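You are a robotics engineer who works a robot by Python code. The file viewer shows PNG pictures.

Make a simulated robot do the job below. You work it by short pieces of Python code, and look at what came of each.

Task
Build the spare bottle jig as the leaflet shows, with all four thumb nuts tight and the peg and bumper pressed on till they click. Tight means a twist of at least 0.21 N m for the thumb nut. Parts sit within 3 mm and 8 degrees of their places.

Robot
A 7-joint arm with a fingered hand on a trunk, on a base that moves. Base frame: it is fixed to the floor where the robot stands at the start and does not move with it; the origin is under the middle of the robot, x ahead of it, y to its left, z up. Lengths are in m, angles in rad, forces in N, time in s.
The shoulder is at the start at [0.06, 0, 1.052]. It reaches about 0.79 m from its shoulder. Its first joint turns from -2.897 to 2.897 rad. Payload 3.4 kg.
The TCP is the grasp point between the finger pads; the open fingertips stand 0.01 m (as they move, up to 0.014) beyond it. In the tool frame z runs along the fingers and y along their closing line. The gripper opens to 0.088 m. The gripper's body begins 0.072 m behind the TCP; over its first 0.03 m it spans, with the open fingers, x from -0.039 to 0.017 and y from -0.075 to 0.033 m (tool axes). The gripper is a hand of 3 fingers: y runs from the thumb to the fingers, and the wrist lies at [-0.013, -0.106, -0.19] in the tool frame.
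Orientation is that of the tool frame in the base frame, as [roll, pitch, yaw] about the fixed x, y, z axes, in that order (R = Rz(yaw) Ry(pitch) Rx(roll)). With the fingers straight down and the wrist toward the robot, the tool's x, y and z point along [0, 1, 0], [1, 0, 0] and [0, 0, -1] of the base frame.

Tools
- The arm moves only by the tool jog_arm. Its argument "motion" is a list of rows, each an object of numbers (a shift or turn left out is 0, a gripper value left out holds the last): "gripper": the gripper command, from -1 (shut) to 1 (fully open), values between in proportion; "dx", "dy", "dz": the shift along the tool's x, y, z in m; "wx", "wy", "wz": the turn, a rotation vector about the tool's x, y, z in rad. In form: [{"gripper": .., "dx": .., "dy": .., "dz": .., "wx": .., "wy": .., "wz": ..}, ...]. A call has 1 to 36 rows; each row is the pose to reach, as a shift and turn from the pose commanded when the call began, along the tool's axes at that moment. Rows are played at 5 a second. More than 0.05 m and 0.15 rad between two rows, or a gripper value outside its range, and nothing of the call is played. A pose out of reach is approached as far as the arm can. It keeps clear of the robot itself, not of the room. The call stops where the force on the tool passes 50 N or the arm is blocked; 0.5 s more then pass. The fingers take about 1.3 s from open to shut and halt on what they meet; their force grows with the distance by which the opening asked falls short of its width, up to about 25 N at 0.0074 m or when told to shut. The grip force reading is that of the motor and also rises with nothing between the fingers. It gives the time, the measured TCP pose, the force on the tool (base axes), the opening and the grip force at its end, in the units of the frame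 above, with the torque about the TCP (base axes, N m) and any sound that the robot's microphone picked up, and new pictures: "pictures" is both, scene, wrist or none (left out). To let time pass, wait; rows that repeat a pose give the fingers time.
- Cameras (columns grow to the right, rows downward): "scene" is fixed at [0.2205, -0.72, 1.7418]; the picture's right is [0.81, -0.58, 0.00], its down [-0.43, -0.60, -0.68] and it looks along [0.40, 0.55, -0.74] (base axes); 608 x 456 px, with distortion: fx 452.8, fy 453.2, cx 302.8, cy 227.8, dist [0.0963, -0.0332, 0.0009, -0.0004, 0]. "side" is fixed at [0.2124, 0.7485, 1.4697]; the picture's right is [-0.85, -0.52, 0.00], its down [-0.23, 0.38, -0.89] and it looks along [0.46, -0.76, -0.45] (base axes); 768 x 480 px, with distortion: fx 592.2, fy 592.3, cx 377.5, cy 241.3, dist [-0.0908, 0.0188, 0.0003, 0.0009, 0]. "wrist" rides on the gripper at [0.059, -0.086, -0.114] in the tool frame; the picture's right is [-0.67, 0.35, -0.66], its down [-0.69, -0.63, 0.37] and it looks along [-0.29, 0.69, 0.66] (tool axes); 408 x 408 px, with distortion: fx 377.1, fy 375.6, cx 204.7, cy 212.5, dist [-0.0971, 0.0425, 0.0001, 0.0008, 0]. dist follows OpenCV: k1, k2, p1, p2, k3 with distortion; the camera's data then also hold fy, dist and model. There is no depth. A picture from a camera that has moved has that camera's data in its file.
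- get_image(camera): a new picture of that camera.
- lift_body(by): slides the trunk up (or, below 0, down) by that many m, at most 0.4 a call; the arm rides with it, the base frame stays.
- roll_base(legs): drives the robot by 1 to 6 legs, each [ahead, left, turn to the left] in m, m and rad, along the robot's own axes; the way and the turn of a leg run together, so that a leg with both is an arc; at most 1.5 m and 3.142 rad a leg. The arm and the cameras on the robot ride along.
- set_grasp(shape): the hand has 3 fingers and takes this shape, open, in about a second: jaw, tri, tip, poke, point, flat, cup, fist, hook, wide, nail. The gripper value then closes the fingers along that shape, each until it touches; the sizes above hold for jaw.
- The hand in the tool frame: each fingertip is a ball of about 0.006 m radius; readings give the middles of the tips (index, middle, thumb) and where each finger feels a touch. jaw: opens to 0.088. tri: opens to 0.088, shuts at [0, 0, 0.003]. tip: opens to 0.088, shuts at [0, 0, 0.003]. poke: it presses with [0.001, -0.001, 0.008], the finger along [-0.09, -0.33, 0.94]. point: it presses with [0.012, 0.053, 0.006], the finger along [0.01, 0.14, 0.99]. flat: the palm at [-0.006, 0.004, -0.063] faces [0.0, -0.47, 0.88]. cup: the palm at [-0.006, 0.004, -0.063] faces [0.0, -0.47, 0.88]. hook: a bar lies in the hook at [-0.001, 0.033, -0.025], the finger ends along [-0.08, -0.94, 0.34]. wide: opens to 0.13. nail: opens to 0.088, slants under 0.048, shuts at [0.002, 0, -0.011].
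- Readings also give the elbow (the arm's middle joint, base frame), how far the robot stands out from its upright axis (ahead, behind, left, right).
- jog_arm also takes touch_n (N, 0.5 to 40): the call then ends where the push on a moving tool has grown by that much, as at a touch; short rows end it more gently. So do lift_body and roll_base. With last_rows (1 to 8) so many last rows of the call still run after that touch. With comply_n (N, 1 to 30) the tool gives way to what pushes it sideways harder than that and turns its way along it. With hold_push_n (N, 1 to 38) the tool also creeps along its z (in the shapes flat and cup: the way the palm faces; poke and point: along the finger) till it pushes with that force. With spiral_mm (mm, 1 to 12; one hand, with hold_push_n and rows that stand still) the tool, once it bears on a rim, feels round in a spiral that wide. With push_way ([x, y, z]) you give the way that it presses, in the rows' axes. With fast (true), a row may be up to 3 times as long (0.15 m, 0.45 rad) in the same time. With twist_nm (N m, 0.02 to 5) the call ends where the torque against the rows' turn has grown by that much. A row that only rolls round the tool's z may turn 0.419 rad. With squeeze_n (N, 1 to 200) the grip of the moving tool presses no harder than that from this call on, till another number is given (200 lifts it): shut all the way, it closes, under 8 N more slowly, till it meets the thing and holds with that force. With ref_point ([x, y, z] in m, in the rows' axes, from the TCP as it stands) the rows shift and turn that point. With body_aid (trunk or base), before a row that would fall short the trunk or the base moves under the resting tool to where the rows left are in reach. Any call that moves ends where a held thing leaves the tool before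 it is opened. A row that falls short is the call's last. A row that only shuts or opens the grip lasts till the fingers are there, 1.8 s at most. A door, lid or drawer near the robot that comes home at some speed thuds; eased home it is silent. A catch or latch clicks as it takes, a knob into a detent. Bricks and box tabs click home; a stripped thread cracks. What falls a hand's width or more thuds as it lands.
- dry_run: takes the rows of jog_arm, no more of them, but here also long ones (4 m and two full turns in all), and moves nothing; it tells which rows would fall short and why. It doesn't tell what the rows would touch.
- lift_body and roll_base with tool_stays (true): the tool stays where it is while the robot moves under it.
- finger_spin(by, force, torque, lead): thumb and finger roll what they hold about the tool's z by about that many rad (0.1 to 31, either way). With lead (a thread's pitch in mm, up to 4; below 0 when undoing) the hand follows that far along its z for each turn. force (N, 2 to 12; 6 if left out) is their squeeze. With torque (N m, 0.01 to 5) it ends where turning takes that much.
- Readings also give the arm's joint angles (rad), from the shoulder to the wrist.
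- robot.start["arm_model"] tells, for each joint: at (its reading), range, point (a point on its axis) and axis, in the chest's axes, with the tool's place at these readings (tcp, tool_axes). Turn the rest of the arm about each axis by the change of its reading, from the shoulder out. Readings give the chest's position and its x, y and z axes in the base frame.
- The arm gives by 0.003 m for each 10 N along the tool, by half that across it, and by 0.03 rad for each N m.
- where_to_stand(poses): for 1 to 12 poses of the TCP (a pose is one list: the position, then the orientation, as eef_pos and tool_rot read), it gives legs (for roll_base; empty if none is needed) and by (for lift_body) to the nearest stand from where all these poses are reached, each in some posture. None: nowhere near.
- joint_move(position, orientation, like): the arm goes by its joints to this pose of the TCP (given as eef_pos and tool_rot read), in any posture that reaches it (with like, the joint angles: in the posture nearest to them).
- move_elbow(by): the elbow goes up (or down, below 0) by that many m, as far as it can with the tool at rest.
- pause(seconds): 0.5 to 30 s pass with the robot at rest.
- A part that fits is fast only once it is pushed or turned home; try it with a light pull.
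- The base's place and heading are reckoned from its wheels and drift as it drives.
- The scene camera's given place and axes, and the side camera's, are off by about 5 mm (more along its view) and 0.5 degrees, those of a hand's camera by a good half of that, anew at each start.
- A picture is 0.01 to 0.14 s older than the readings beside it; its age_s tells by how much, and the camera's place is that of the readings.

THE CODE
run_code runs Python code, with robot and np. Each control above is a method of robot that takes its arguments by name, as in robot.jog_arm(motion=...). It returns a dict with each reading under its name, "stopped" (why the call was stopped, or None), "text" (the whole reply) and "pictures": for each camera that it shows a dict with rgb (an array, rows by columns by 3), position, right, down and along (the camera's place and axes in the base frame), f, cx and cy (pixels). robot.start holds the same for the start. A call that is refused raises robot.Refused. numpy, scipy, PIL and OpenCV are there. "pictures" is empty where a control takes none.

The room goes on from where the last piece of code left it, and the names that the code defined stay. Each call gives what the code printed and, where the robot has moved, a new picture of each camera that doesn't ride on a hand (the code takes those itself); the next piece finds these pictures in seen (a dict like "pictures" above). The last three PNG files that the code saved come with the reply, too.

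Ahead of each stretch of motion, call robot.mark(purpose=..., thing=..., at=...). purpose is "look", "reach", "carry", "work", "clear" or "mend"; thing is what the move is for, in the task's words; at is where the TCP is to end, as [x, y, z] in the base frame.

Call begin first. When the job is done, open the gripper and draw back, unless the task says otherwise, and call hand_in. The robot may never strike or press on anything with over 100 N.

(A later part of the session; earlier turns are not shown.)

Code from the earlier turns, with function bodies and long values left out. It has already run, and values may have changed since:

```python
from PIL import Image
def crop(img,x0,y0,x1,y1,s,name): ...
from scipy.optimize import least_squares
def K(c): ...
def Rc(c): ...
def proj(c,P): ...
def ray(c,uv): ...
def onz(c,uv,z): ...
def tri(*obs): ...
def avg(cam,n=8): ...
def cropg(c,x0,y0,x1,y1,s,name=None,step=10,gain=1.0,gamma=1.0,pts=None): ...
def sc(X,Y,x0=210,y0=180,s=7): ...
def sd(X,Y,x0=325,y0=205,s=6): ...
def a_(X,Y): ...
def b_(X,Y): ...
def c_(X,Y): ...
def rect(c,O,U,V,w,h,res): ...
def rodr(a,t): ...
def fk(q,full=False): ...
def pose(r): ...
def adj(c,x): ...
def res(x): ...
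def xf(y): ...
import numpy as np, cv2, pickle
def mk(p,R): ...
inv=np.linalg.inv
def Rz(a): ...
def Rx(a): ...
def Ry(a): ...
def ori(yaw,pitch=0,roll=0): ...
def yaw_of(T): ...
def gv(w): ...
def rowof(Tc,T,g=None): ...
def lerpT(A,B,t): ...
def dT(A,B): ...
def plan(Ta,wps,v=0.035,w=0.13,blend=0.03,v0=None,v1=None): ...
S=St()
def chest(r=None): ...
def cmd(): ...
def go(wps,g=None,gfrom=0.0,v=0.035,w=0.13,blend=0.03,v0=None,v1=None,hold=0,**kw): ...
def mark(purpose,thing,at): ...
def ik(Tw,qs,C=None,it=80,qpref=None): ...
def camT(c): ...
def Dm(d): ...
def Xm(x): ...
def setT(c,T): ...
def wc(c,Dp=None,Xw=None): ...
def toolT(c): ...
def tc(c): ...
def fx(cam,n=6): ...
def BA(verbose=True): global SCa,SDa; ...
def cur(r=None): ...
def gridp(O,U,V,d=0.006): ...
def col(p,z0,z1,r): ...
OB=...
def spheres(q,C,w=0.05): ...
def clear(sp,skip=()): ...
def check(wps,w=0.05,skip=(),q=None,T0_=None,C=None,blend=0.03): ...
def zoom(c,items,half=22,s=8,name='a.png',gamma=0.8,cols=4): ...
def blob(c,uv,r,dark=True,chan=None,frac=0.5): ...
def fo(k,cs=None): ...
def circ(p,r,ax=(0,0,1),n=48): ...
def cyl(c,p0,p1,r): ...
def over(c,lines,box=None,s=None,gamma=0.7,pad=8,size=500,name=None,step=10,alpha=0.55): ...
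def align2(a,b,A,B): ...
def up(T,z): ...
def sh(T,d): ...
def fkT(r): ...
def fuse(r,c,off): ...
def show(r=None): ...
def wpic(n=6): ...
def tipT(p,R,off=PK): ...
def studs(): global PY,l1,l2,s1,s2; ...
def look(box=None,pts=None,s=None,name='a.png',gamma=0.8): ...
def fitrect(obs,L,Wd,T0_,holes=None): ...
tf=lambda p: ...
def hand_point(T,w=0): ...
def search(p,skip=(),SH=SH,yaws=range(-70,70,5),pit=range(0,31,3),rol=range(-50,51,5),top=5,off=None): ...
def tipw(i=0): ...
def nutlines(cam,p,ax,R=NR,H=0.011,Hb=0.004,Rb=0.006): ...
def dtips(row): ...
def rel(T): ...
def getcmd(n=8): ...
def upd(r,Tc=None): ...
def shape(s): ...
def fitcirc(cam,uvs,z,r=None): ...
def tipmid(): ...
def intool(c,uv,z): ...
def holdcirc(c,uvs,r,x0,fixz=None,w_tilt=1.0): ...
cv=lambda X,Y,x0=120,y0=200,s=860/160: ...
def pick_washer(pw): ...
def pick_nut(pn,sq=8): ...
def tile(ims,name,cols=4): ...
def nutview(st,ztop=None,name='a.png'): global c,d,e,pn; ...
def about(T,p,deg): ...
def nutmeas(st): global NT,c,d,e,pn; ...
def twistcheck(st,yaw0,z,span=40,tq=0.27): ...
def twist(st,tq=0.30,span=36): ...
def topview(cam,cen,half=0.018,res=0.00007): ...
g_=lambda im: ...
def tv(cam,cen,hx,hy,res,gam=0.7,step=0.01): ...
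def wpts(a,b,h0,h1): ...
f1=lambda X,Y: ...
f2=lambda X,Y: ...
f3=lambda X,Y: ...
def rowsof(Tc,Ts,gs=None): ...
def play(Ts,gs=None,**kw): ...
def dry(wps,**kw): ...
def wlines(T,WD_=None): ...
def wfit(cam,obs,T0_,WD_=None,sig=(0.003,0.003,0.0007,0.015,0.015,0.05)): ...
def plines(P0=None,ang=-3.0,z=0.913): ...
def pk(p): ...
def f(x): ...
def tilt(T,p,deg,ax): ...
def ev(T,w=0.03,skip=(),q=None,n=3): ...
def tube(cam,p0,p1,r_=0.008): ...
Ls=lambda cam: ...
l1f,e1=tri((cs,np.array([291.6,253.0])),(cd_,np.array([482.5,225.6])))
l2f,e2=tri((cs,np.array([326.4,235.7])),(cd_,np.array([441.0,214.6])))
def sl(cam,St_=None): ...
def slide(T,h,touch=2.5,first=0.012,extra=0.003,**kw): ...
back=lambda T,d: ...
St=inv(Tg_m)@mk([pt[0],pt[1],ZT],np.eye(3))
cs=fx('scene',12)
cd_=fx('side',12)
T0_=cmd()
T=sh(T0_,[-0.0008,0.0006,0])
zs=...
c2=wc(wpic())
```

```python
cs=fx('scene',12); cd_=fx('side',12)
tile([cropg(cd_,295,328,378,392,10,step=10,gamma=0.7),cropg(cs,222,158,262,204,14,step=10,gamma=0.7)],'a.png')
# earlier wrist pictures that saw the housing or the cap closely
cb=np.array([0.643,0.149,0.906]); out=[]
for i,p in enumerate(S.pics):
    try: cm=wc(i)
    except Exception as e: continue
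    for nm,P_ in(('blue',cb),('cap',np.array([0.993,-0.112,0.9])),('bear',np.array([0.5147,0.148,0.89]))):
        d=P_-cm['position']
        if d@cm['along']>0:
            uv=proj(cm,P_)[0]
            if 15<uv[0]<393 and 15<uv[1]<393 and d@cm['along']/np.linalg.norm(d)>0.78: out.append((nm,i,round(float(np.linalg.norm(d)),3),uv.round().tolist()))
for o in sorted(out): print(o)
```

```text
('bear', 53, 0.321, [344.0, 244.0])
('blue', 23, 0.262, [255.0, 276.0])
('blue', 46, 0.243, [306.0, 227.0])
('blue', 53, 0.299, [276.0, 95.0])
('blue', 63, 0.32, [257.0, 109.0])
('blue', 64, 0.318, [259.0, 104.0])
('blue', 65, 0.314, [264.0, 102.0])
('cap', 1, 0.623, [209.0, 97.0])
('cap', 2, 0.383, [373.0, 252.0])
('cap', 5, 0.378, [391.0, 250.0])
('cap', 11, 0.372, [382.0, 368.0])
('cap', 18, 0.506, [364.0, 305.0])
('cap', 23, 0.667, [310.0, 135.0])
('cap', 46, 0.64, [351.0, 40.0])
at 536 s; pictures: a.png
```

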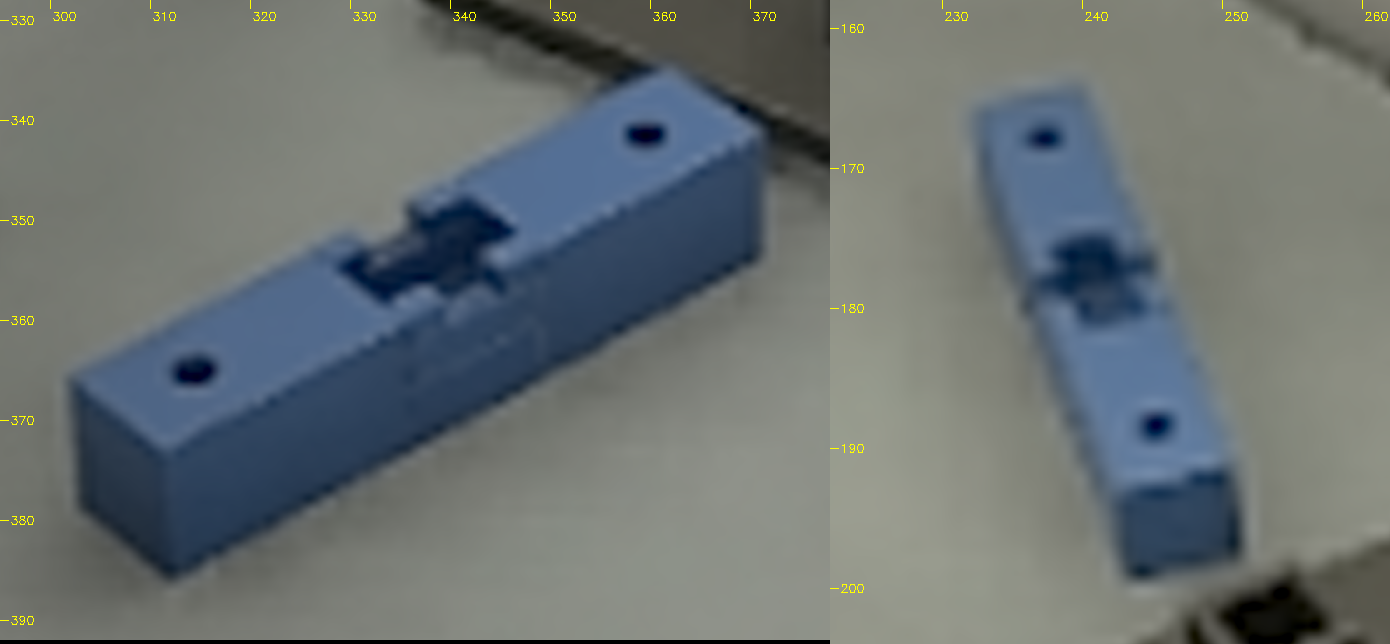

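```python
Tc0=cmd()
hb1,e1=tri((cs,np.array([245.3,188.4])),(cd_,np.array([359.5,341.4]))); hb2,e2=tri((cs,np.array([237.4,167.8])),(cd_,np.array([314.4,365.0]))); print(hb1,e1,hb2,e2,np.linalg.norm(hb2-hb1))
ab=np.degrees(np.arctan2(*(hb2-hb1)[[1,0]])); cb=(hb1+hb2)/2; print(ab,cb)
JB=np.array([-0.001,-0.001,0.003])
TgB=tipT(cb-[0,0,0.011],ori(ab-90),JB)
wps=[back(Tc0,0.055),mk([0.625,-0.12,1.01],ori(-120,0,20)),mk([0.64,0.08,0.985],ori(-45,0,4)),up(TgB,0.035)]
q=check(wps,0.036); dry(wps)
mark('clear','spacer',back(Tc0,0.055))
r=play([Tc0],[gv(0.034)])
mark('reach','blue housing',TgB)
r=go(wps,v0=0.012,v1=0.01,blend=0.025)
r=shape('jaw')
c=look(pts=np.array([hb1,hb2,cb]))
```

```text
[0.6301 0.1062 0.9055] [array([-0.,  0.]), array([-0., -0.])] [0.6563 0.1921 0.9055] [array([-0.1,  0.1]), array([-0.2, -0.1])] 0.08986068867873419
73.05410957688379 [0.6432 0.1492 0.9055]
rows 21 ikerr 0.0000 q [-0.84  0.02 -0.72  2.32 -0.84  0.28  1.12] [(0.021, 'l2', 'thumb', 0), (0.025, 'l1', 'finger', 1), (0.048, 'blue', 'finger', 20), (0.058, 'prop', 'flange', 0)]
every row is in reach
fingertips at the last pose, as now bent (base frame): [[0.655, 0.146, 0.929], [0.641, 0.143, 0.981], [0.632, 0.153, 0.93]]
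t537.2 p [ 0.6453 -0.219   0.9303] yaw-138.0 z [ 0.304 -0.335 -0.892] F [-1.0, 0.7, 0.0] M [-0.01, 0.02, -0.02] w 0.0352 gf 0.0 q [-0.08, 0.8, -0.77, 1.51, -0.32, 0.83, 2.26] stop: - {'mean force': [0.18, -0.2, 0.62]}
   meas-cmd mm [ 0.3 -0.4  0.3] deg 0.16 spread 0.4
t542.0 p [0.645  0.1511 0.9324] yaw-17.0 z [ 0.    -0.003 -1.   ] F [0.4, 0.4, 0.7] M [0.0, 0.0, -0.01] w 0.0353 gf 0.1 q [-0.78, 0.02, -0.65, 2.32, -0.84, 0.29, 1.13] stop: - {}
   meas-cmd mm [ 0.6  1.4 -0. ] deg 0.23 spread 0.5
t542.9 p [0.6451 0.1503 0.932 ] yaw-17.0 z [ 0.    -0.002 -1.   ] F [1.5, 0.1, 0.7] M [-0.02, 0.02, -0.01] w 0.0799 gf 0.1 q [-0.77, 0.02, -0.65, 2.32, -0.84, 0.28, 1.12] stop: - {}
   meas-cmd mm [ 0.8  0.7 -0.4] deg 0.18 spread 4.3
pic 86
at 543 s; pictures: scene, side, a.png
```

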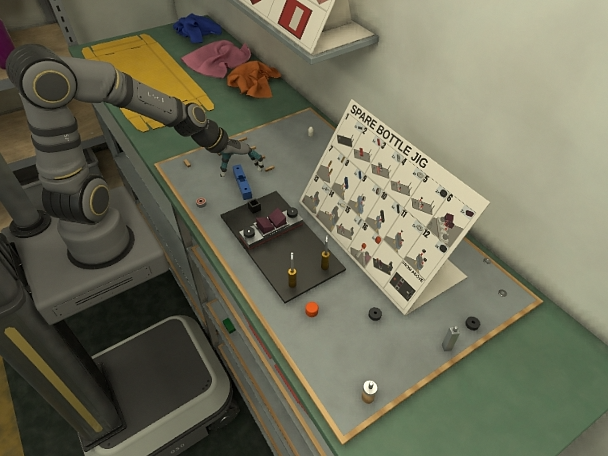

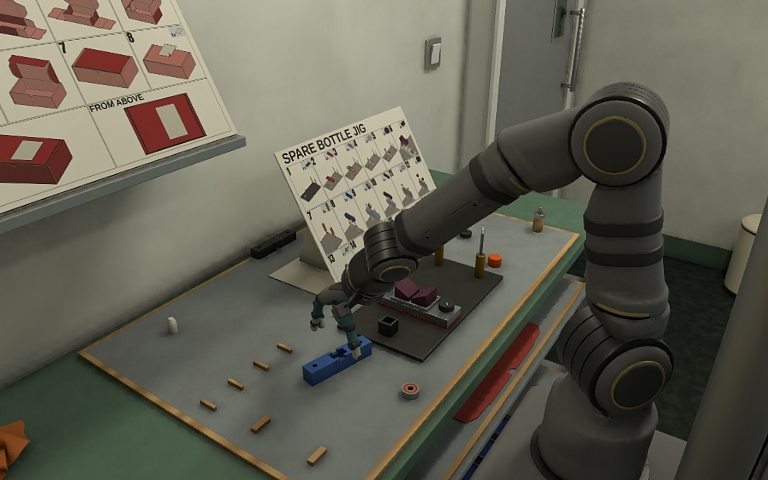

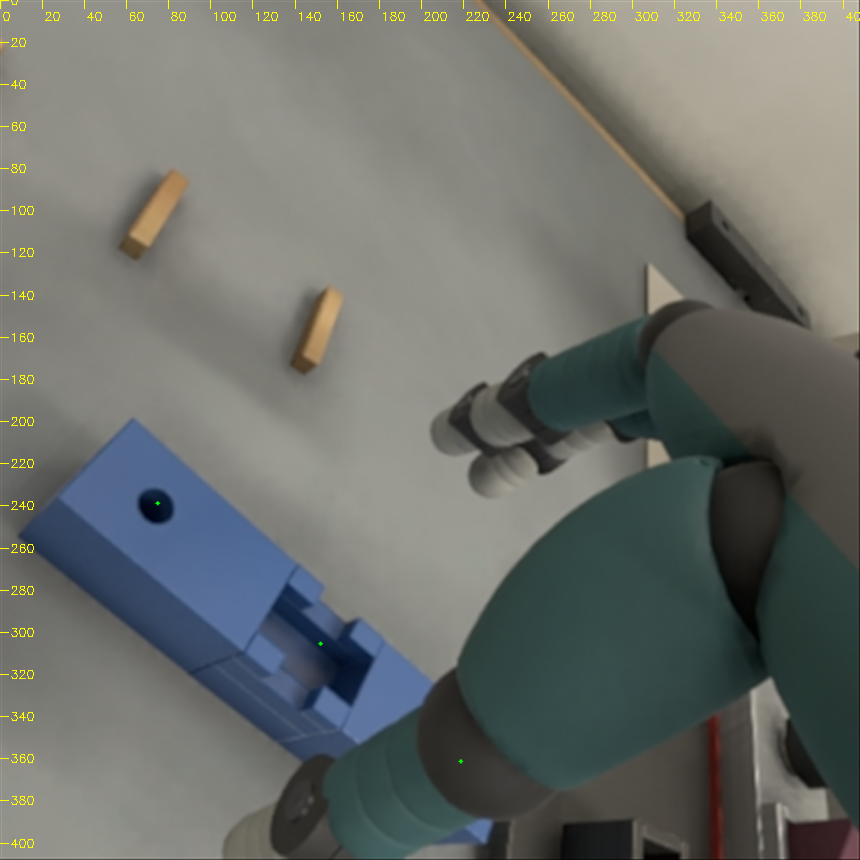

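```python
tile([cropg(c,100,255,200,360,8,step=10,gamma=0.7),cropg(c,315,85,400,170,9,step=10,gamma=0.5)],'a.png')
im=tv(c,[cb[0],cb[1],0.9055],0.025,0.025,0.00006); Image.fromarray(im).save('b.png')
```

```text
at 543 s; pictures: a.png, b.png
```

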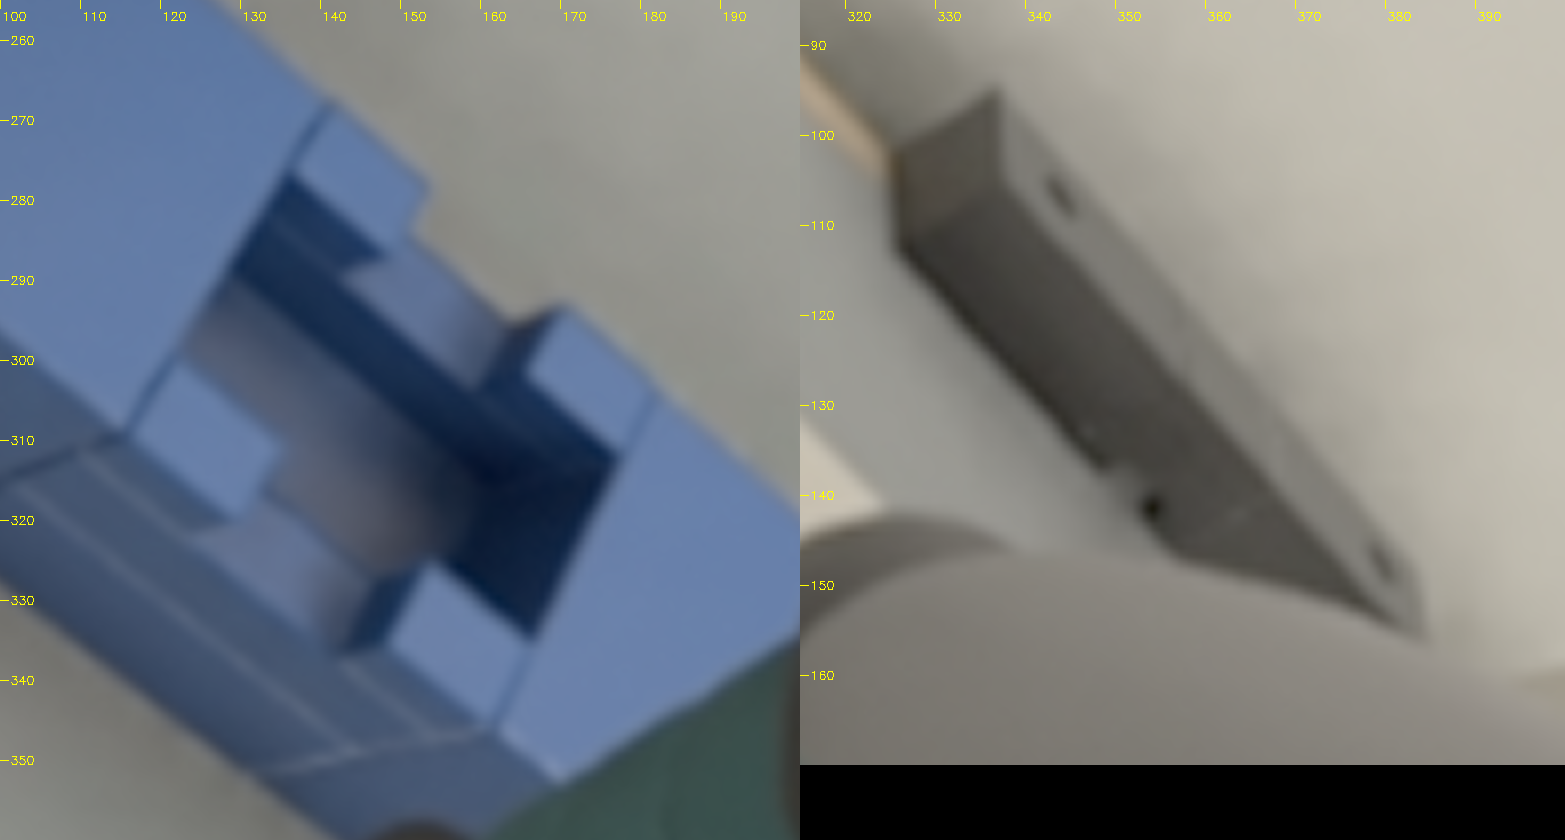

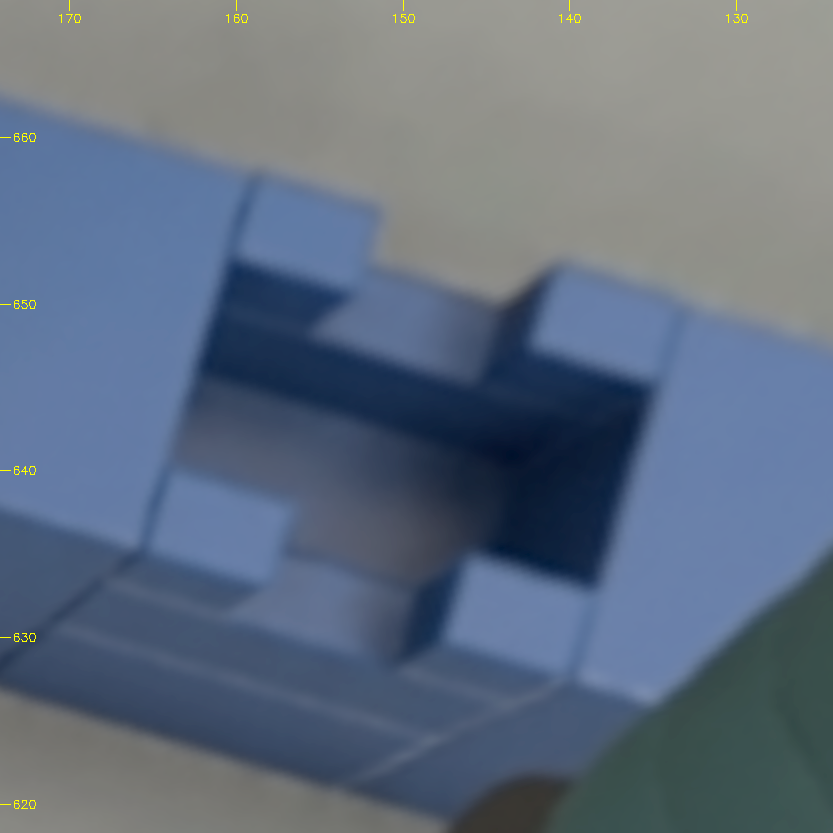

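```python
ph=onz(c,(74.0,240.3),0.9055).ravel(); print(ph-hb2)
dB=(ph-hb2)*0.7
Tn=cur(); TgB=tipT(cb+dB-[0,0,0.0115],ori(ab-90),JB); TgB=sh(TgB,[-0.0006,-0.0008,0])
r=go([TgB],g=gv(0.042),v=0.011,v0=0.006,v1=0.004)
r=play([cmd()]*2,[gv(0.032),-1],squeeze_n=20); print(r['fingertips'])
Tg_m=cur()
Bt=inv(Tg_m)@mk(cb+dB,Rz(ab))    # housing frame: origin top centre, x along axis (toward hb2)
mark('carry','blue housing',np.r_[(l1+l2)[:2]/2,0.9575])
r=go([up(cmd(),0.03)],v=0.014,v0=0.005)
def box(T,a,b,h):
    p=lambda x,y,z:(T@[x,y,z,1])[:3]; L=[np.array([p(x,y,z) for x,y in((a,b),(a,-b),(-a,-b),(-a,b),(a,b))]) for z in(0,-h)]
    return L+[np.array([p(x,y,0),p(x,y,-h)]) for x in(a,-a) for y in(b,-b)]+[circ(p(s*0.045,0,0),0.0037) for s in(1,-1)]
c=wc(wpic()); cs=fx('scene'); cd_=fx('side')
L=box(cur()@Bt,0.060,0.012,0.0268)
tile([over(c,L,box=(0,130,278,408),size=800,alpha=0.4),over(cd_,L,size=800,alpha=0.4)],'a.png')
```

```text
[-0.0008 -0.      0.    ]
t544.7 p [0.6435 0.1485 0.898 ] yaw-17.0 z [ 0.    -0.003 -1.   ] F [0.0, -0.1, -0.3] M [-0.01, 0.0, 0.01] w 0.04 gf 0.0 q [-0.82, 0.15, -0.72, 2.35, -1.07, 0.15, 1.41] stop: - {}
   meas-cmd mm [ 0.2 -0.5  1. ] deg 0.18 spread 0.6
t546.8 p [0.6433 0.1499 0.8978] yaw-16.9 z [ 0.    -0.003 -1.   ] F [0.4, 1.1, 0.7] M [0.0, -0.05, 0.02] w 0.0164 gf 19.7 q [-0.83, 0.15, -0.72, 2.35, -1.07, 0.15, 1.41] stop: - {'mean force': [0.16, -0.05, 0.04], 'touch': [[0.003, 0.0094, 0.0021], [-0.0091, 0.0082, 0.0033], [0.0, -0.0148, 0.0017]]}
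   meas-cmd mm [0.  0.9 0.8] deg 0.18 spread 0.6
[[0.0028, 0.0123, 0.0027], [-0.0092, 0.012, 0.0028], [0.0005, -0.0195, 0.0021]]
t548.4 p [0.6429 0.1491 0.927 ] yaw-17.0 z [-0.    -0.003 -1.   ] F [-0.3, 0.3, -2.9] M [0.04, 0.0, 0.0] w 0.0153 gf 19.9 q [-0.76, 0.03, -0.64, 2.33, -0.87, 0.27, 1.16] stop: - {'touch': [[0.0065, 0.0067, 0.0031], [-0.0099, 0.0107, 0.0037], [-0.0025, -0.0159, 0.0019]]}
   meas-cmd mm [-0.2  0.1  0.2] deg 0.18 spread 0.4
pic 87
at 548 s; pictures: scene, side, a.png
```

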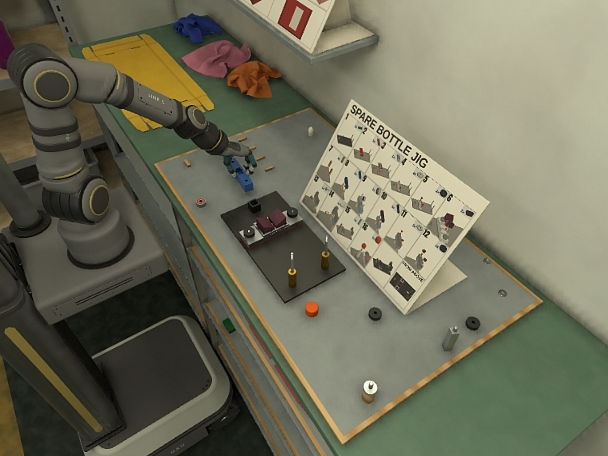

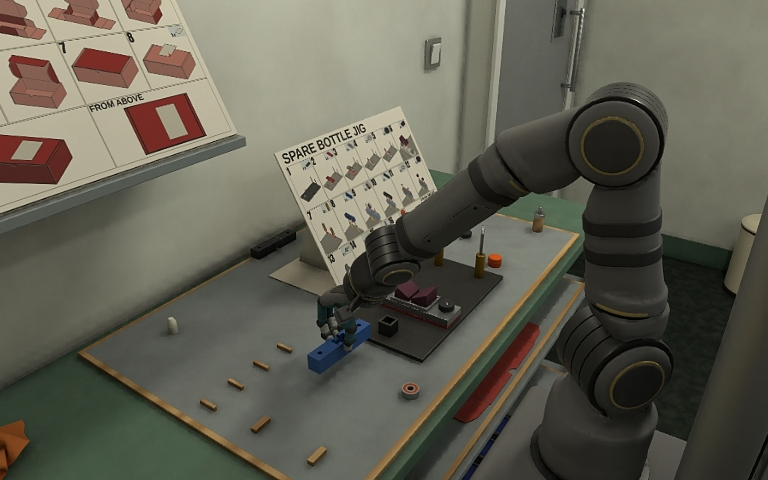

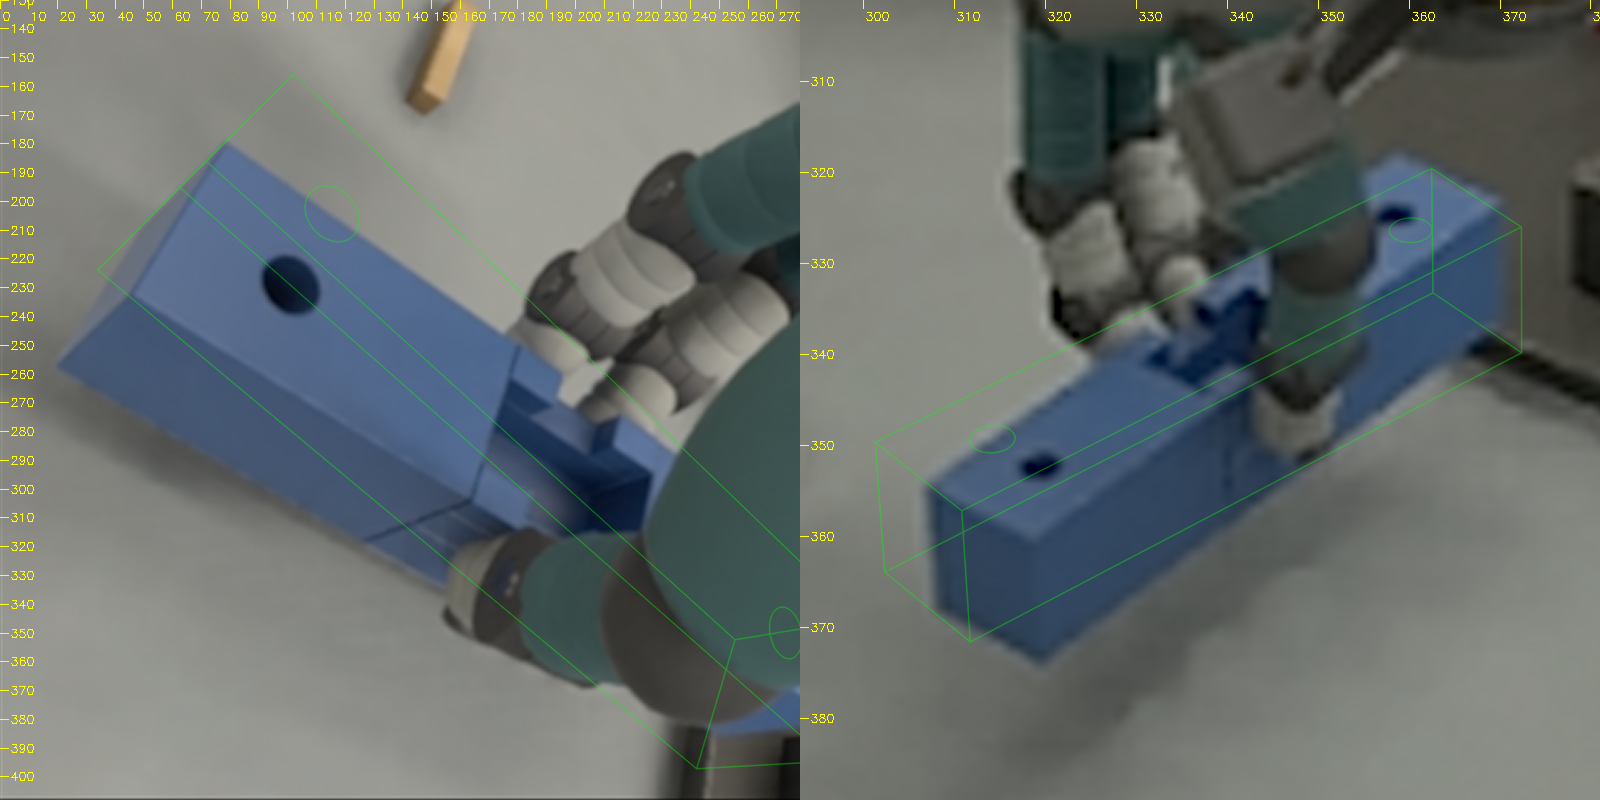

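```python
print(S.r['fingertips'])
tile([cropg(c,10,170,180,330,5,step=10,gamma=0.7),cropg(cs,222,150,262,200,16,step=5,gamma=0.7)],'a.png')
def bfit(obs,T0_,sig=(0.01,0.01,0.01,0.2,0.2,0.3)):
    def f(x):
        T=T0_@Xm(x); return np.concatenate([(proj(cm,T[:3,:3]@np.array(p,float)+T[:3,3])[0]-uv)/sg for cm,p,uv,sg in obs]+[x/np.array(sig)])
    s=least_squares(f,np.zeros(6),x_scale=0.001); print('res',f(s.x).round(1),'x',s.x.round(4)); return T0_@Xm(s.x)
```

```text
[[0.0075, 0.0101, 0.0029], [-0.0098, 0.0133, 0.0033], [-0.0037, -0.019, 0.0015]]
at 548 s; pictures: a.png
```

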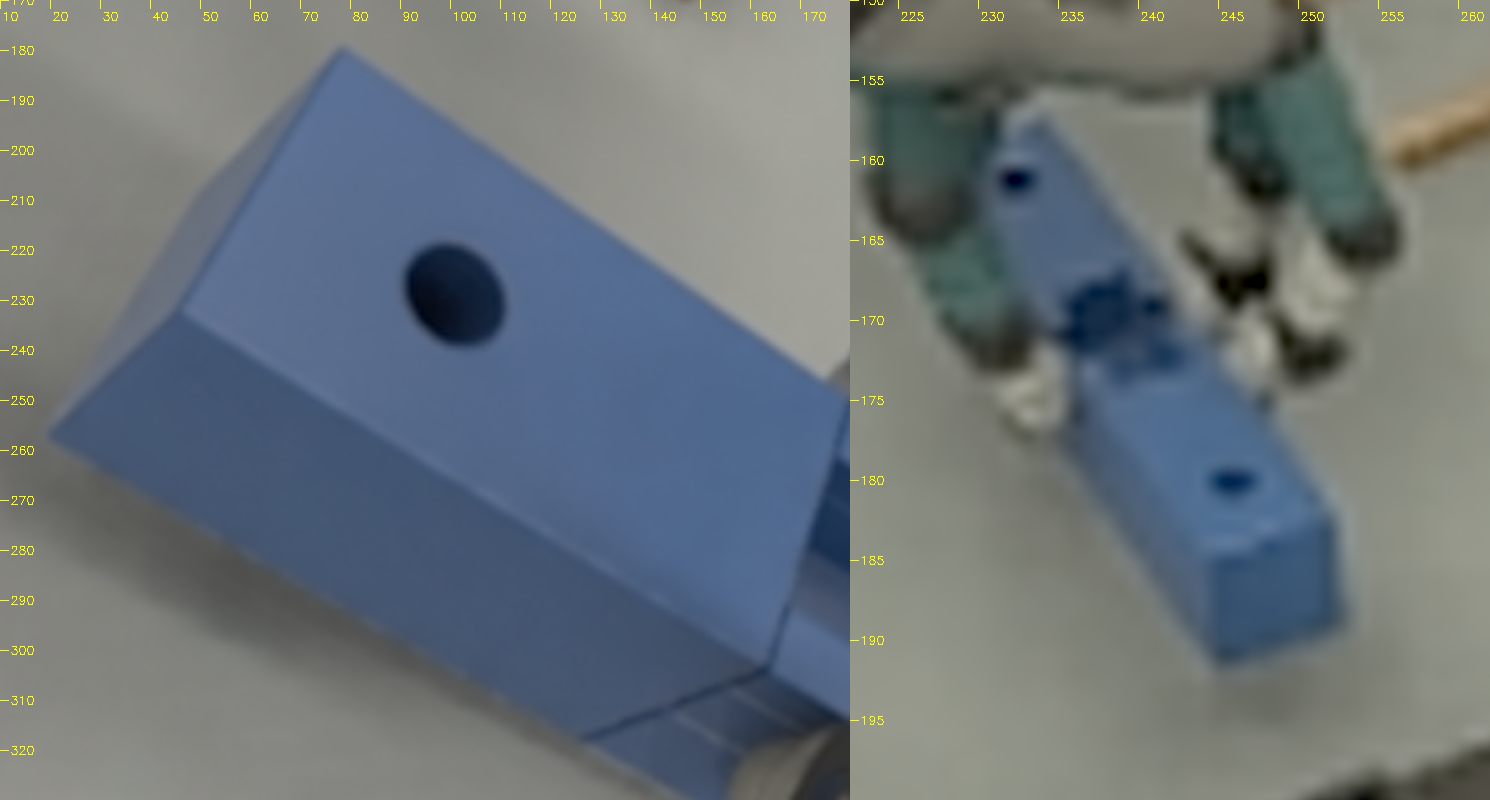

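```python
HB=0.0268; A_,B_=0.060,0.012
obs=[(c,(0.045,0,0),(101.0,229.0),0.6),(c,(A_,-B_,0),(78.5,179.5),0.8),(c,(A_,B_,0),(46.0,232.3),0.8),(c,(A_,B_,-HB),(19.3,257.0),0.8),(c,(0.0135,B_,0),(163.5,303.5),1.0),
     (cs,(0.045,0,0),(232.3,161.2),0.35),(cs,(-0.045,0,0),(245.8,180.1),0.35),(cd_,(0.045,0,0),(319.5,352.3),0.35),(cd_,(-0.045,0,0),(358.3,324.7),0.35)]
TB=bfit(obs,cur()@Bt); print(TB); Bt=inv(cur())@TB; print(Bt)
al=np.degrees(np.arctan2(*(l2-l1)[[1,0]])); print(al)
cl_=np.r_[(l1+l2)[:2]/2,0]
TBp=mk(cl_+[0,0,0.9999+HB],Rz(al)); Tp=TBp@inv(Bt); print(Tp[:3,3],yaw_of(Tp),Tp[:3,2])
OB.pop('blue',None)
wps=[mk([0.635,0.10,0.99],ori(-35)),mk([0.61,-0.08,1.04],ori(-80)),up(Tp,0.016),up(Tp,0.005)]
q=check(wps,0.024); check([up(Tp,-0.061)],0.024,q=q,T0_=wps[-1]); dry(wps)
```

```text
res [ 0.9 -0.2  0.7 -1.7 -1.2  0.3 -0.3  0.9  0.2  0.4  0.4  0.9  0.4  0.3 -0.1  1.2  0.1 -0.1 -0.1  0.3 -0.  -0.   0.1  0.6] x [-0.0012  0.0029 -0.0005 -0.0052  0.016   0.1748]
[[ 0.1214 -0.9926 -0.0013  0.6391]
 [ 0.9925  0.1214  0.0168  0.1481]
 [-0.0165 -0.0034  0.9999  0.9343]
 [ 0.      0.      0.      1.    ]]
[[ 0.9847 -0.1739  0.0126 -0.0021]
 [-0.1739 -0.9848 -0.0053 -0.0033]
 [ 0.0134  0.003  -0.9999 -0.0072]
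 [ 0.      0.      0.      1.    ]]
-2.9458474531698733
[ 0.6044 -0.2208  1.0195] -102.96021129205437 [ 0.0135  0.0024 -0.9999]
rows 15 ikerr 0.0000 q [-0.03  0.57 -0.87  1.45 -0.15  0.96  1.14] [(0.055, 'l2', 'thumb', 14), (0.059, 'l1', 'finger', 14), (0.074, 'table', 'finger', 0), (0.089, 'sock', 'finger', 1)]
rows 4 ikerr 0.0000 q [-0.03  0.66 -0.84  1.56 -0.13  0.8   1.21] [(0.027, 'l1', 'knuckle', 3), (0.029, 'l2', 'thumb', 3), (0.083, 'prop', 'cam', 3), (0.096, 'table', 'finger', 3)]
every row is in reach
fingertips at the last pose, as now bent (base frame): [[0.609, -0.232, 1.021], [0.592, -0.231, 1.021], [0.605, -0.202, 1.022]]
at 548 s; pictures: scene, side
```

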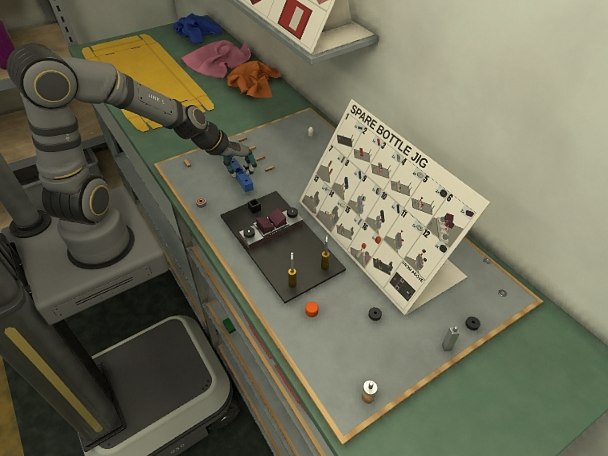

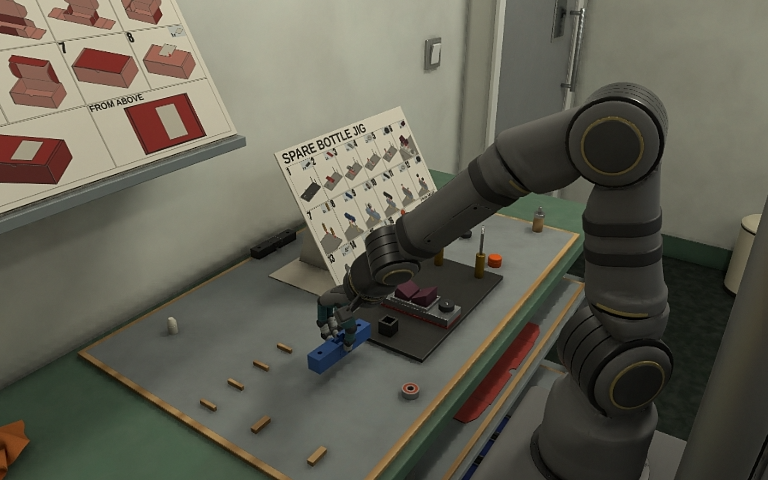

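```python
r=go(wps,v=0.028,w=0.10,v0=0.01,v1=0.005,blend=0.02); print(r['fingertips'])
c=wc(wpic()); cs=fx('scene',10); cd_=fx('side',10)
stl=lambda a,b:[np.array([a,a-[0,0,0.05]]),np.array([b,b-[0,0,0.05]])]
L=box(cur()@Bt,A_,B_,HB)
tile([over(c,L+stl(l1,l2),box=(0,130,278,408),size=800,alpha=0.4),over(cd_,L+stl(l1f,l2f),size=800,alpha=0.3),over(cs,L+stl(l1f,l2f),size=800,alpha=0.3)],'a.png',2)
```

```text
t553.1 p [ 0.6047 -0.2214  1.0254] yaw-102.8 z [ 0.012  0.005 -1.   ] F [0.5, -0.9, -1.9] M [-0.02, 0.01, -0.01] w 0.0141 gf 20.3 q [-0.03, 0.56, -0.86, 1.45, -0.16, 0.97, 1.14] stop: - {'touch': [[0.0074, 0.0081, 0.0044], [-0.0086, 0.0082, 0.0037], [-0.0006, -0.015, 0.0007]]}
   meas-cmd mm [ 0.4 -0.6  0.8] deg 0.27 spread 0.5
[[0.0081, 0.0109, 0.0045], [-0.0088, 0.0128, 0.0045], [0.0005, -0.0185, 0.0024]]
pic 88
at 553 s; pictures: scene, side, a.png
```

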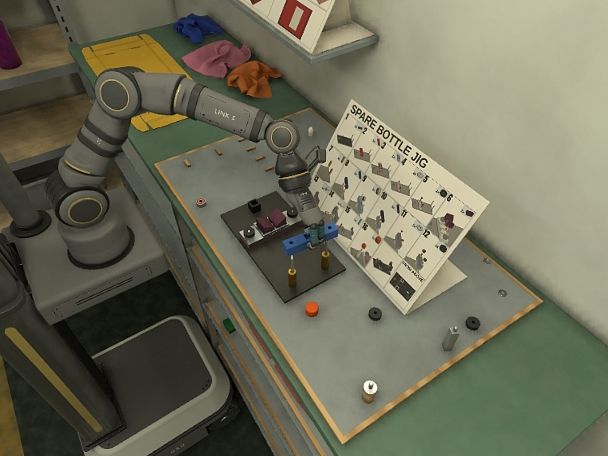

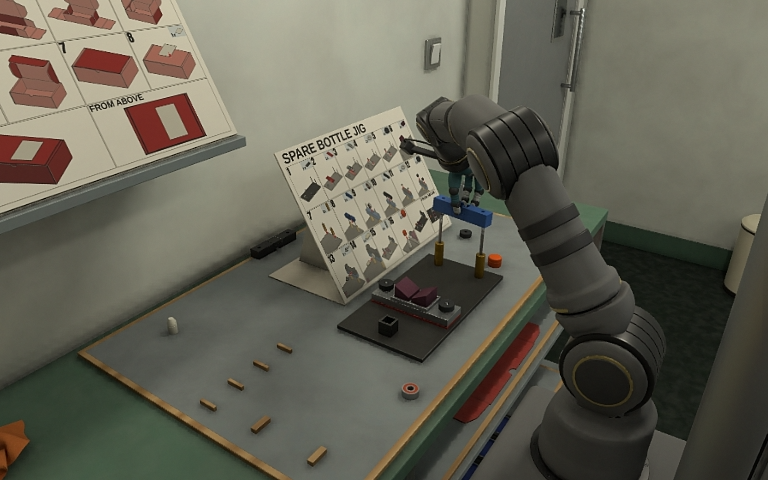

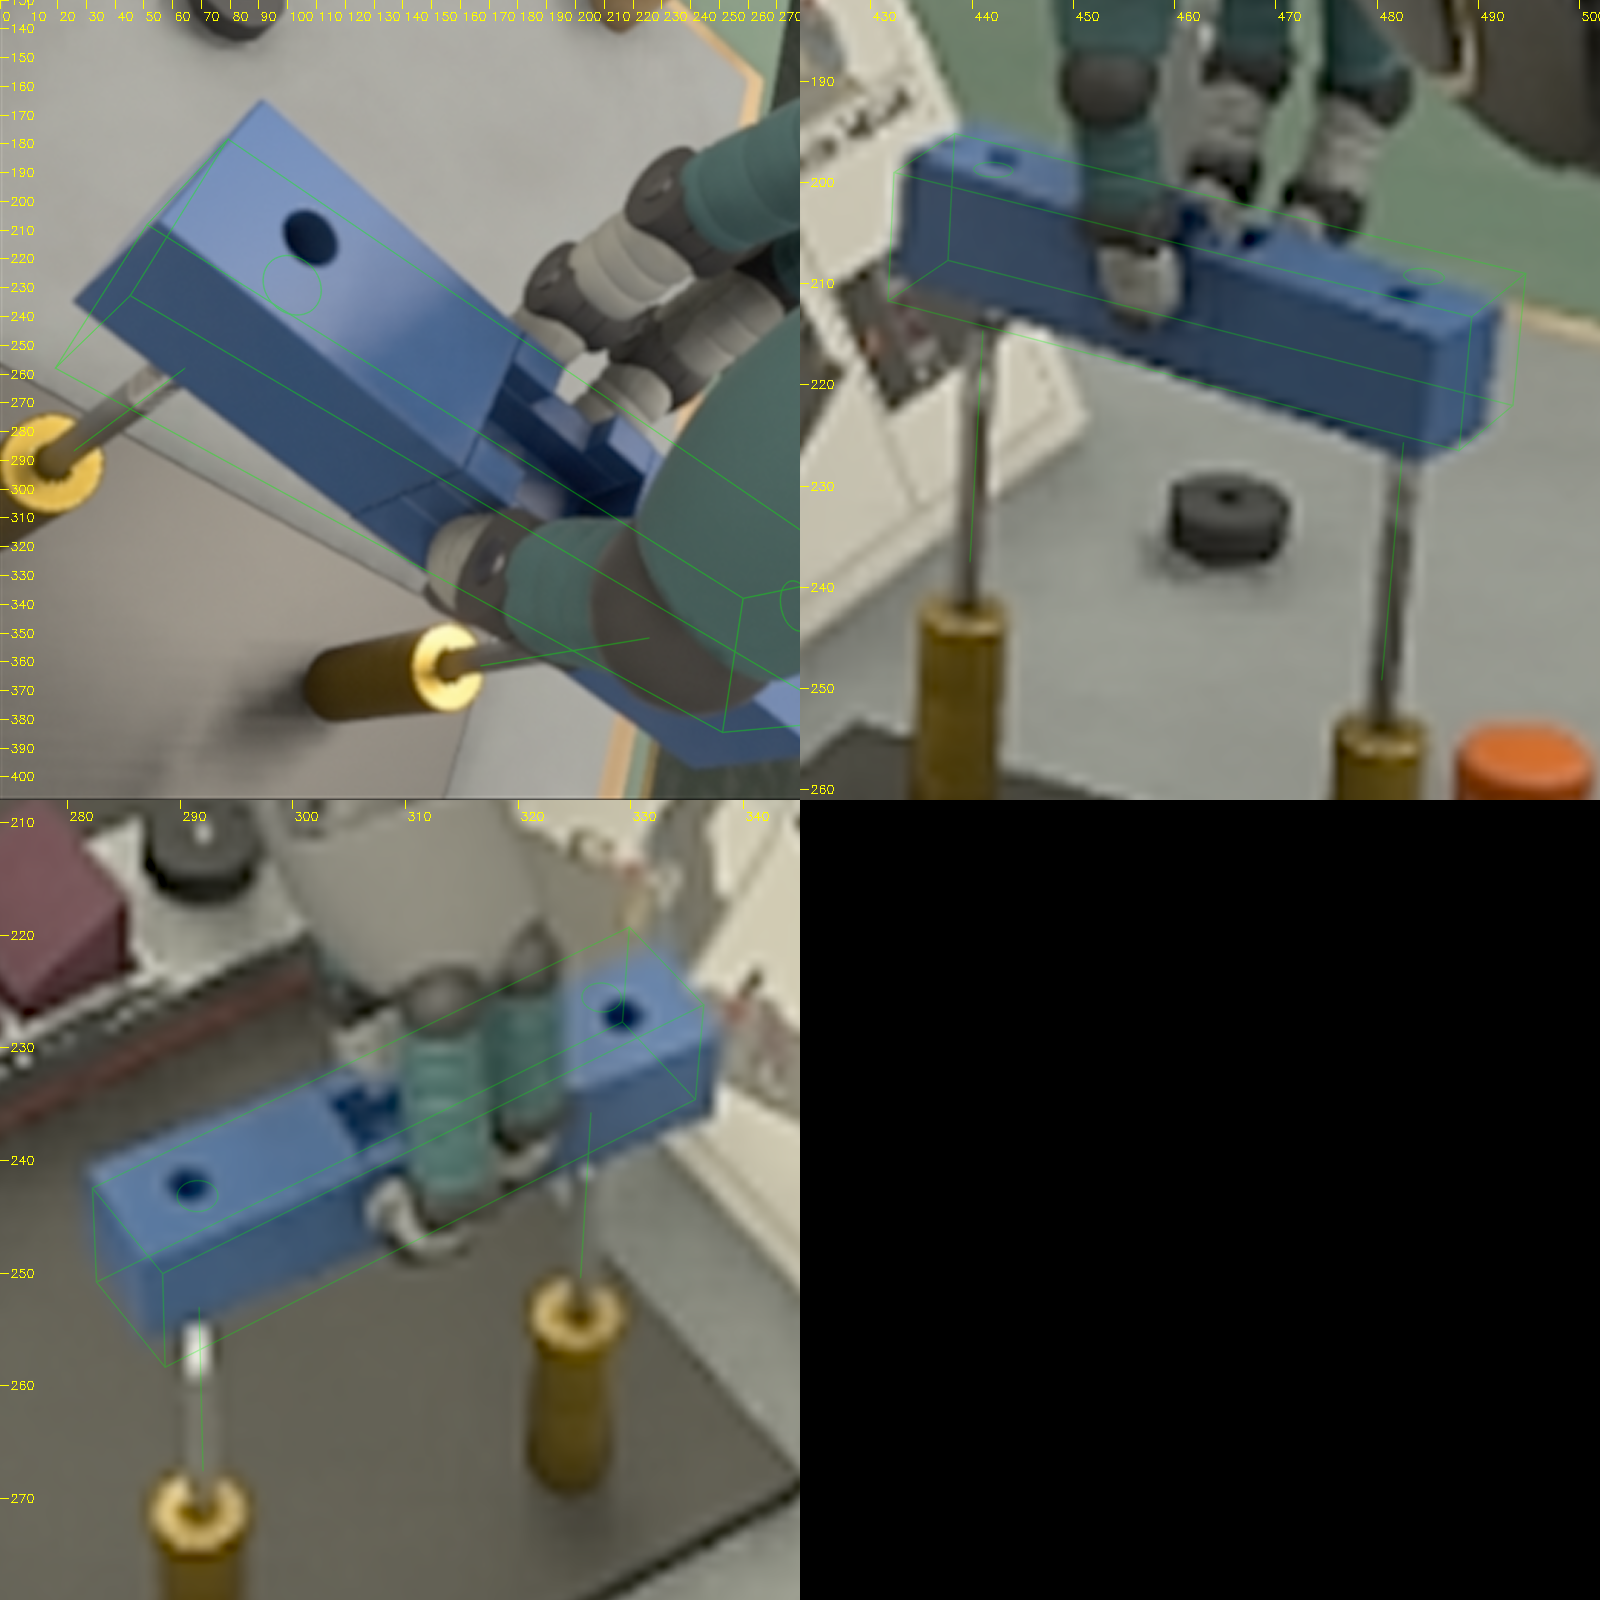

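```python
tile([cropg(c,10,150,180,310,5,step=10,gamma=0.7),cropg(cd_,428,190,498,235,11,step=5,gamma=0.6)],'a.png')
print(blob(cs,(290.8,242.2),2.5,chan=2),blob(cs,(329.2,227.0),2.5,chan=2),blob(cd_,(443.0,197.7),2.2,chan=2),blob(cd_,(482.8,210.8),2.2,chan=2),blob(c,(107.5,212.7),13,chan=2))
```

```text
Traceback (most recent call last):
  File "code149", line 3, in <module>
    print(blob(cs,(290.8,242.2),2.5,chan=2),blob(cs,(329.2,227.0),2.5,chan=2),blob(cd_,(443.0,197.7),2.2,chan=2),blob(cd_,(482.8,210.8),2.2,chan=2),blob(c,(107.5,212.7),13,chan=2))
          ~~~~^^^^^^^^^^^^^^^^^^^^^^^^^^^^^
  File "code16", line 11, in blob
    img=c['f32']; g=img.mean(2) if chan is None else chan(img)
                                                     ~~~~^^^^^
TypeError: 'int' object is not callable
at 553 s; pictures: a.png
```

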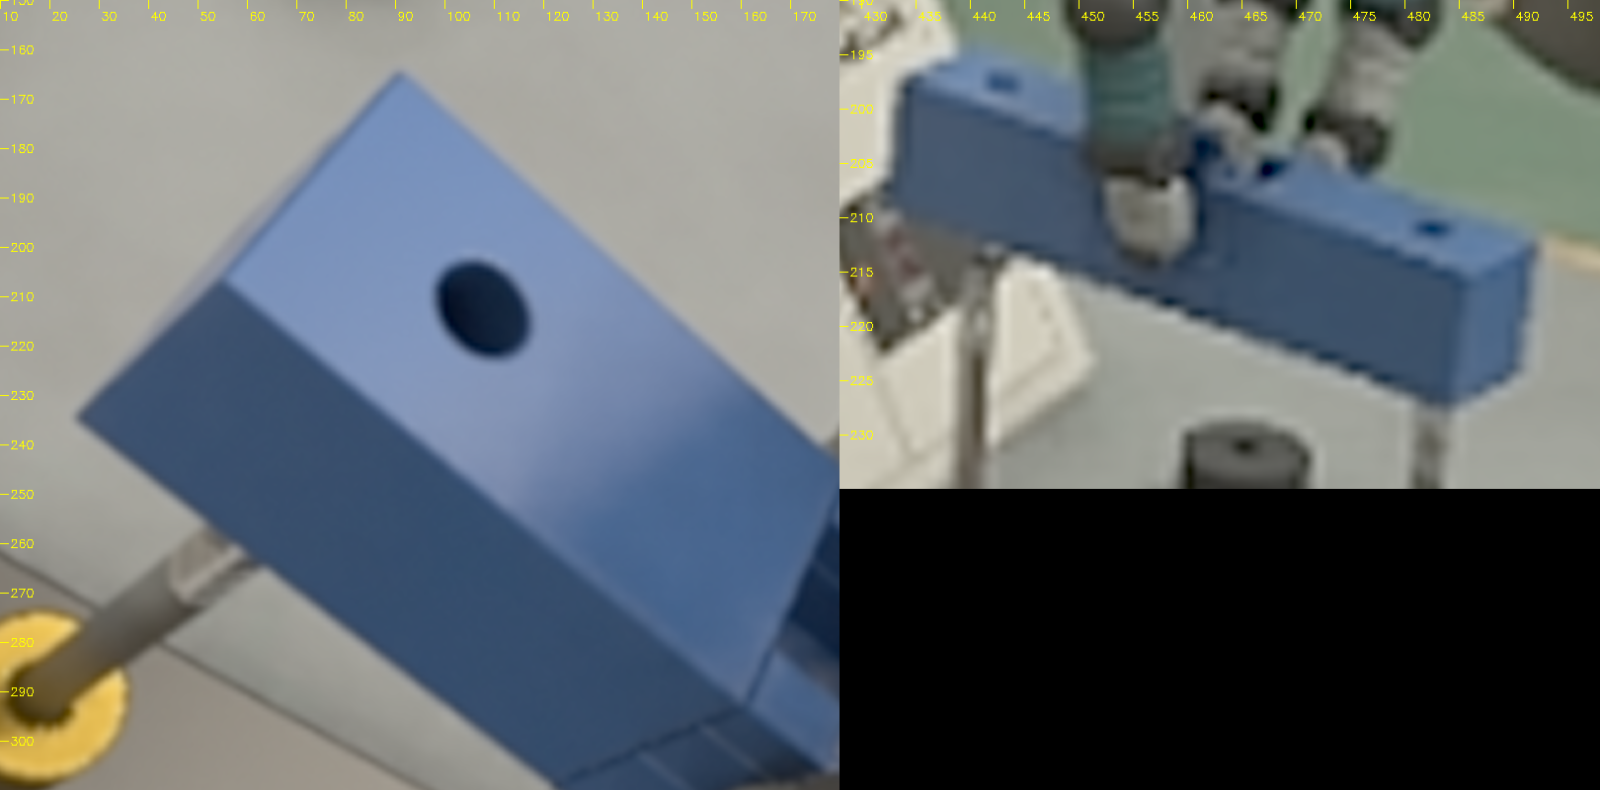

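```python
bl=lambda im:im[...,2]
hs=[blob(cs,(290.8,242.2),2.5,chan=bl),blob(cs,(329.2,227.0),2.5,chan=bl),blob(cd_,(443.0,197.6),2.0,chan=bl),blob(cd_,(482.5,211.0),2.0,chan=bl),blob(c,(107.5,212.7),13,chan=bl)]; print(hs)
hs=[np.array(h_[0] if isinstance(h_,tuple) else h_)[:2] for h_ in hs]
def shc(cm,d):
    k=dict(cm); k['position']=np.array(cm['position'])+d; return k
def lres(cm,a,b,uv):
    A,B=proj(cm,np.array([a,b])); n=np.array([-(B-A)[1],(B-A)[0]]); n/=np.linalg.norm(n); return (np.array(uv)-A)@n
def bfit2(obs,wl,T0_,cw,sig=(0.01,0.01,0.01,0.2,0.2,0.3)):
    def f(x):
        T=T0_@Xm(x[:6]); k=shc(cw,x[6:9])
        return np.concatenate([(proj(k if cm is cw else cm,T[:3,:3]@np.array(p,float)+T[:3,3])[0]-uv)/sg for cm,p,uv,sg in obs]+[[lres(k,a,a-[0,0,0.05],uv)/sg for a,uv,sg in wl],x[:6]/np.array(sig),x[6:]/0.001])
    s=least_squares(f,np.zeros(9),x_scale=0.001); print('res',f(s.x).round(1),'x',s.x.round(4)); return T0_@Xm(s.x[:6]),s.x[6:]
obs=[(c,(0.045,0,0),hs[4],0.5),(c,(A_,-B_,0),(91.0,164.2),0.8),(c,(A_,B_,0),(55.0,206.3),0.8),(c,(A_,B_,-HB),(25.3,234.5),0.8),(c,(0.0135,B_,0),(161.0,292.8),1.0),
     (cs,(-0.045,0,0),hs[0],0.3),(cs,(0.045,0,0),hs[1],0.3),(cd_,(0.045,0,0),hs[2],0.3),(cd_,(-0.045,0,0),hs[3],0.3),(cd_,(-A_,B_,-HB),(484.3,227.5),0.5),(cd_,(-A_,B_,0),(485.5,215.5),0.5)]
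l1f=np.array([0.5585,-0.2145,0.9996]); l2f=np.array([0.6484,-0.2193,0.9996])
TB,dc=bfit2(obs,[(l2f,(47.5,267.8),0.6),(l2f,(22,287.5),0.6),(l1f,(168,359.0),0.8)],cur()@Bt,c)
for s_,st in((1,l2f),(-1,l1f)): print('bottom hole - stud',((TB@[s_*0.045,0,-HB,1])[:3]-st)*1000)
print(TB[:3,2],np.degrees(np.arctan2(TB[1,0],TB[0,0])))
```

```text
[(array([290.6297, 242.1189]), array([2.5414, 3.2676])), (array([329.1634, 227.1234]), array([2.5655, 3.2608])), (array([443.0382, 197.636 ]), array([1.5929, 2.7796])), (array([482.5795, 210.9908]), array([1.3203, 2.6466])), (array([107.6303, 212.7065]), array([16.5475, 21.4447]))]
res [ 0.4 -0.4  1.  -0.9 -1.   0.2 -0.6  0.9 -0.7 -0.   0.1 -0.8  0.1  0.1  0.7  0.3  0.3  0.   0.2  1.8  1.3 -0.8  0.7  0.1 -0.1  0.1 -0.  -0.1  0.2
 -0.1 -0.4  0.1  1.3  0.5] x [ 0.0009 -0.0004 -0.0011  0.0344 -0.0237 -0.124   0.0001  0.0013  0.0005]
bottom hole - stud [ 0.8101 -5.7389  6.099 ]
bottom hole - stud [2.0722 4.9594 4.3299]
[-0.0259 -0.0339  0.9991] -9.91788626470805
at 553 s; pictures: none, as the robot has not moved
```

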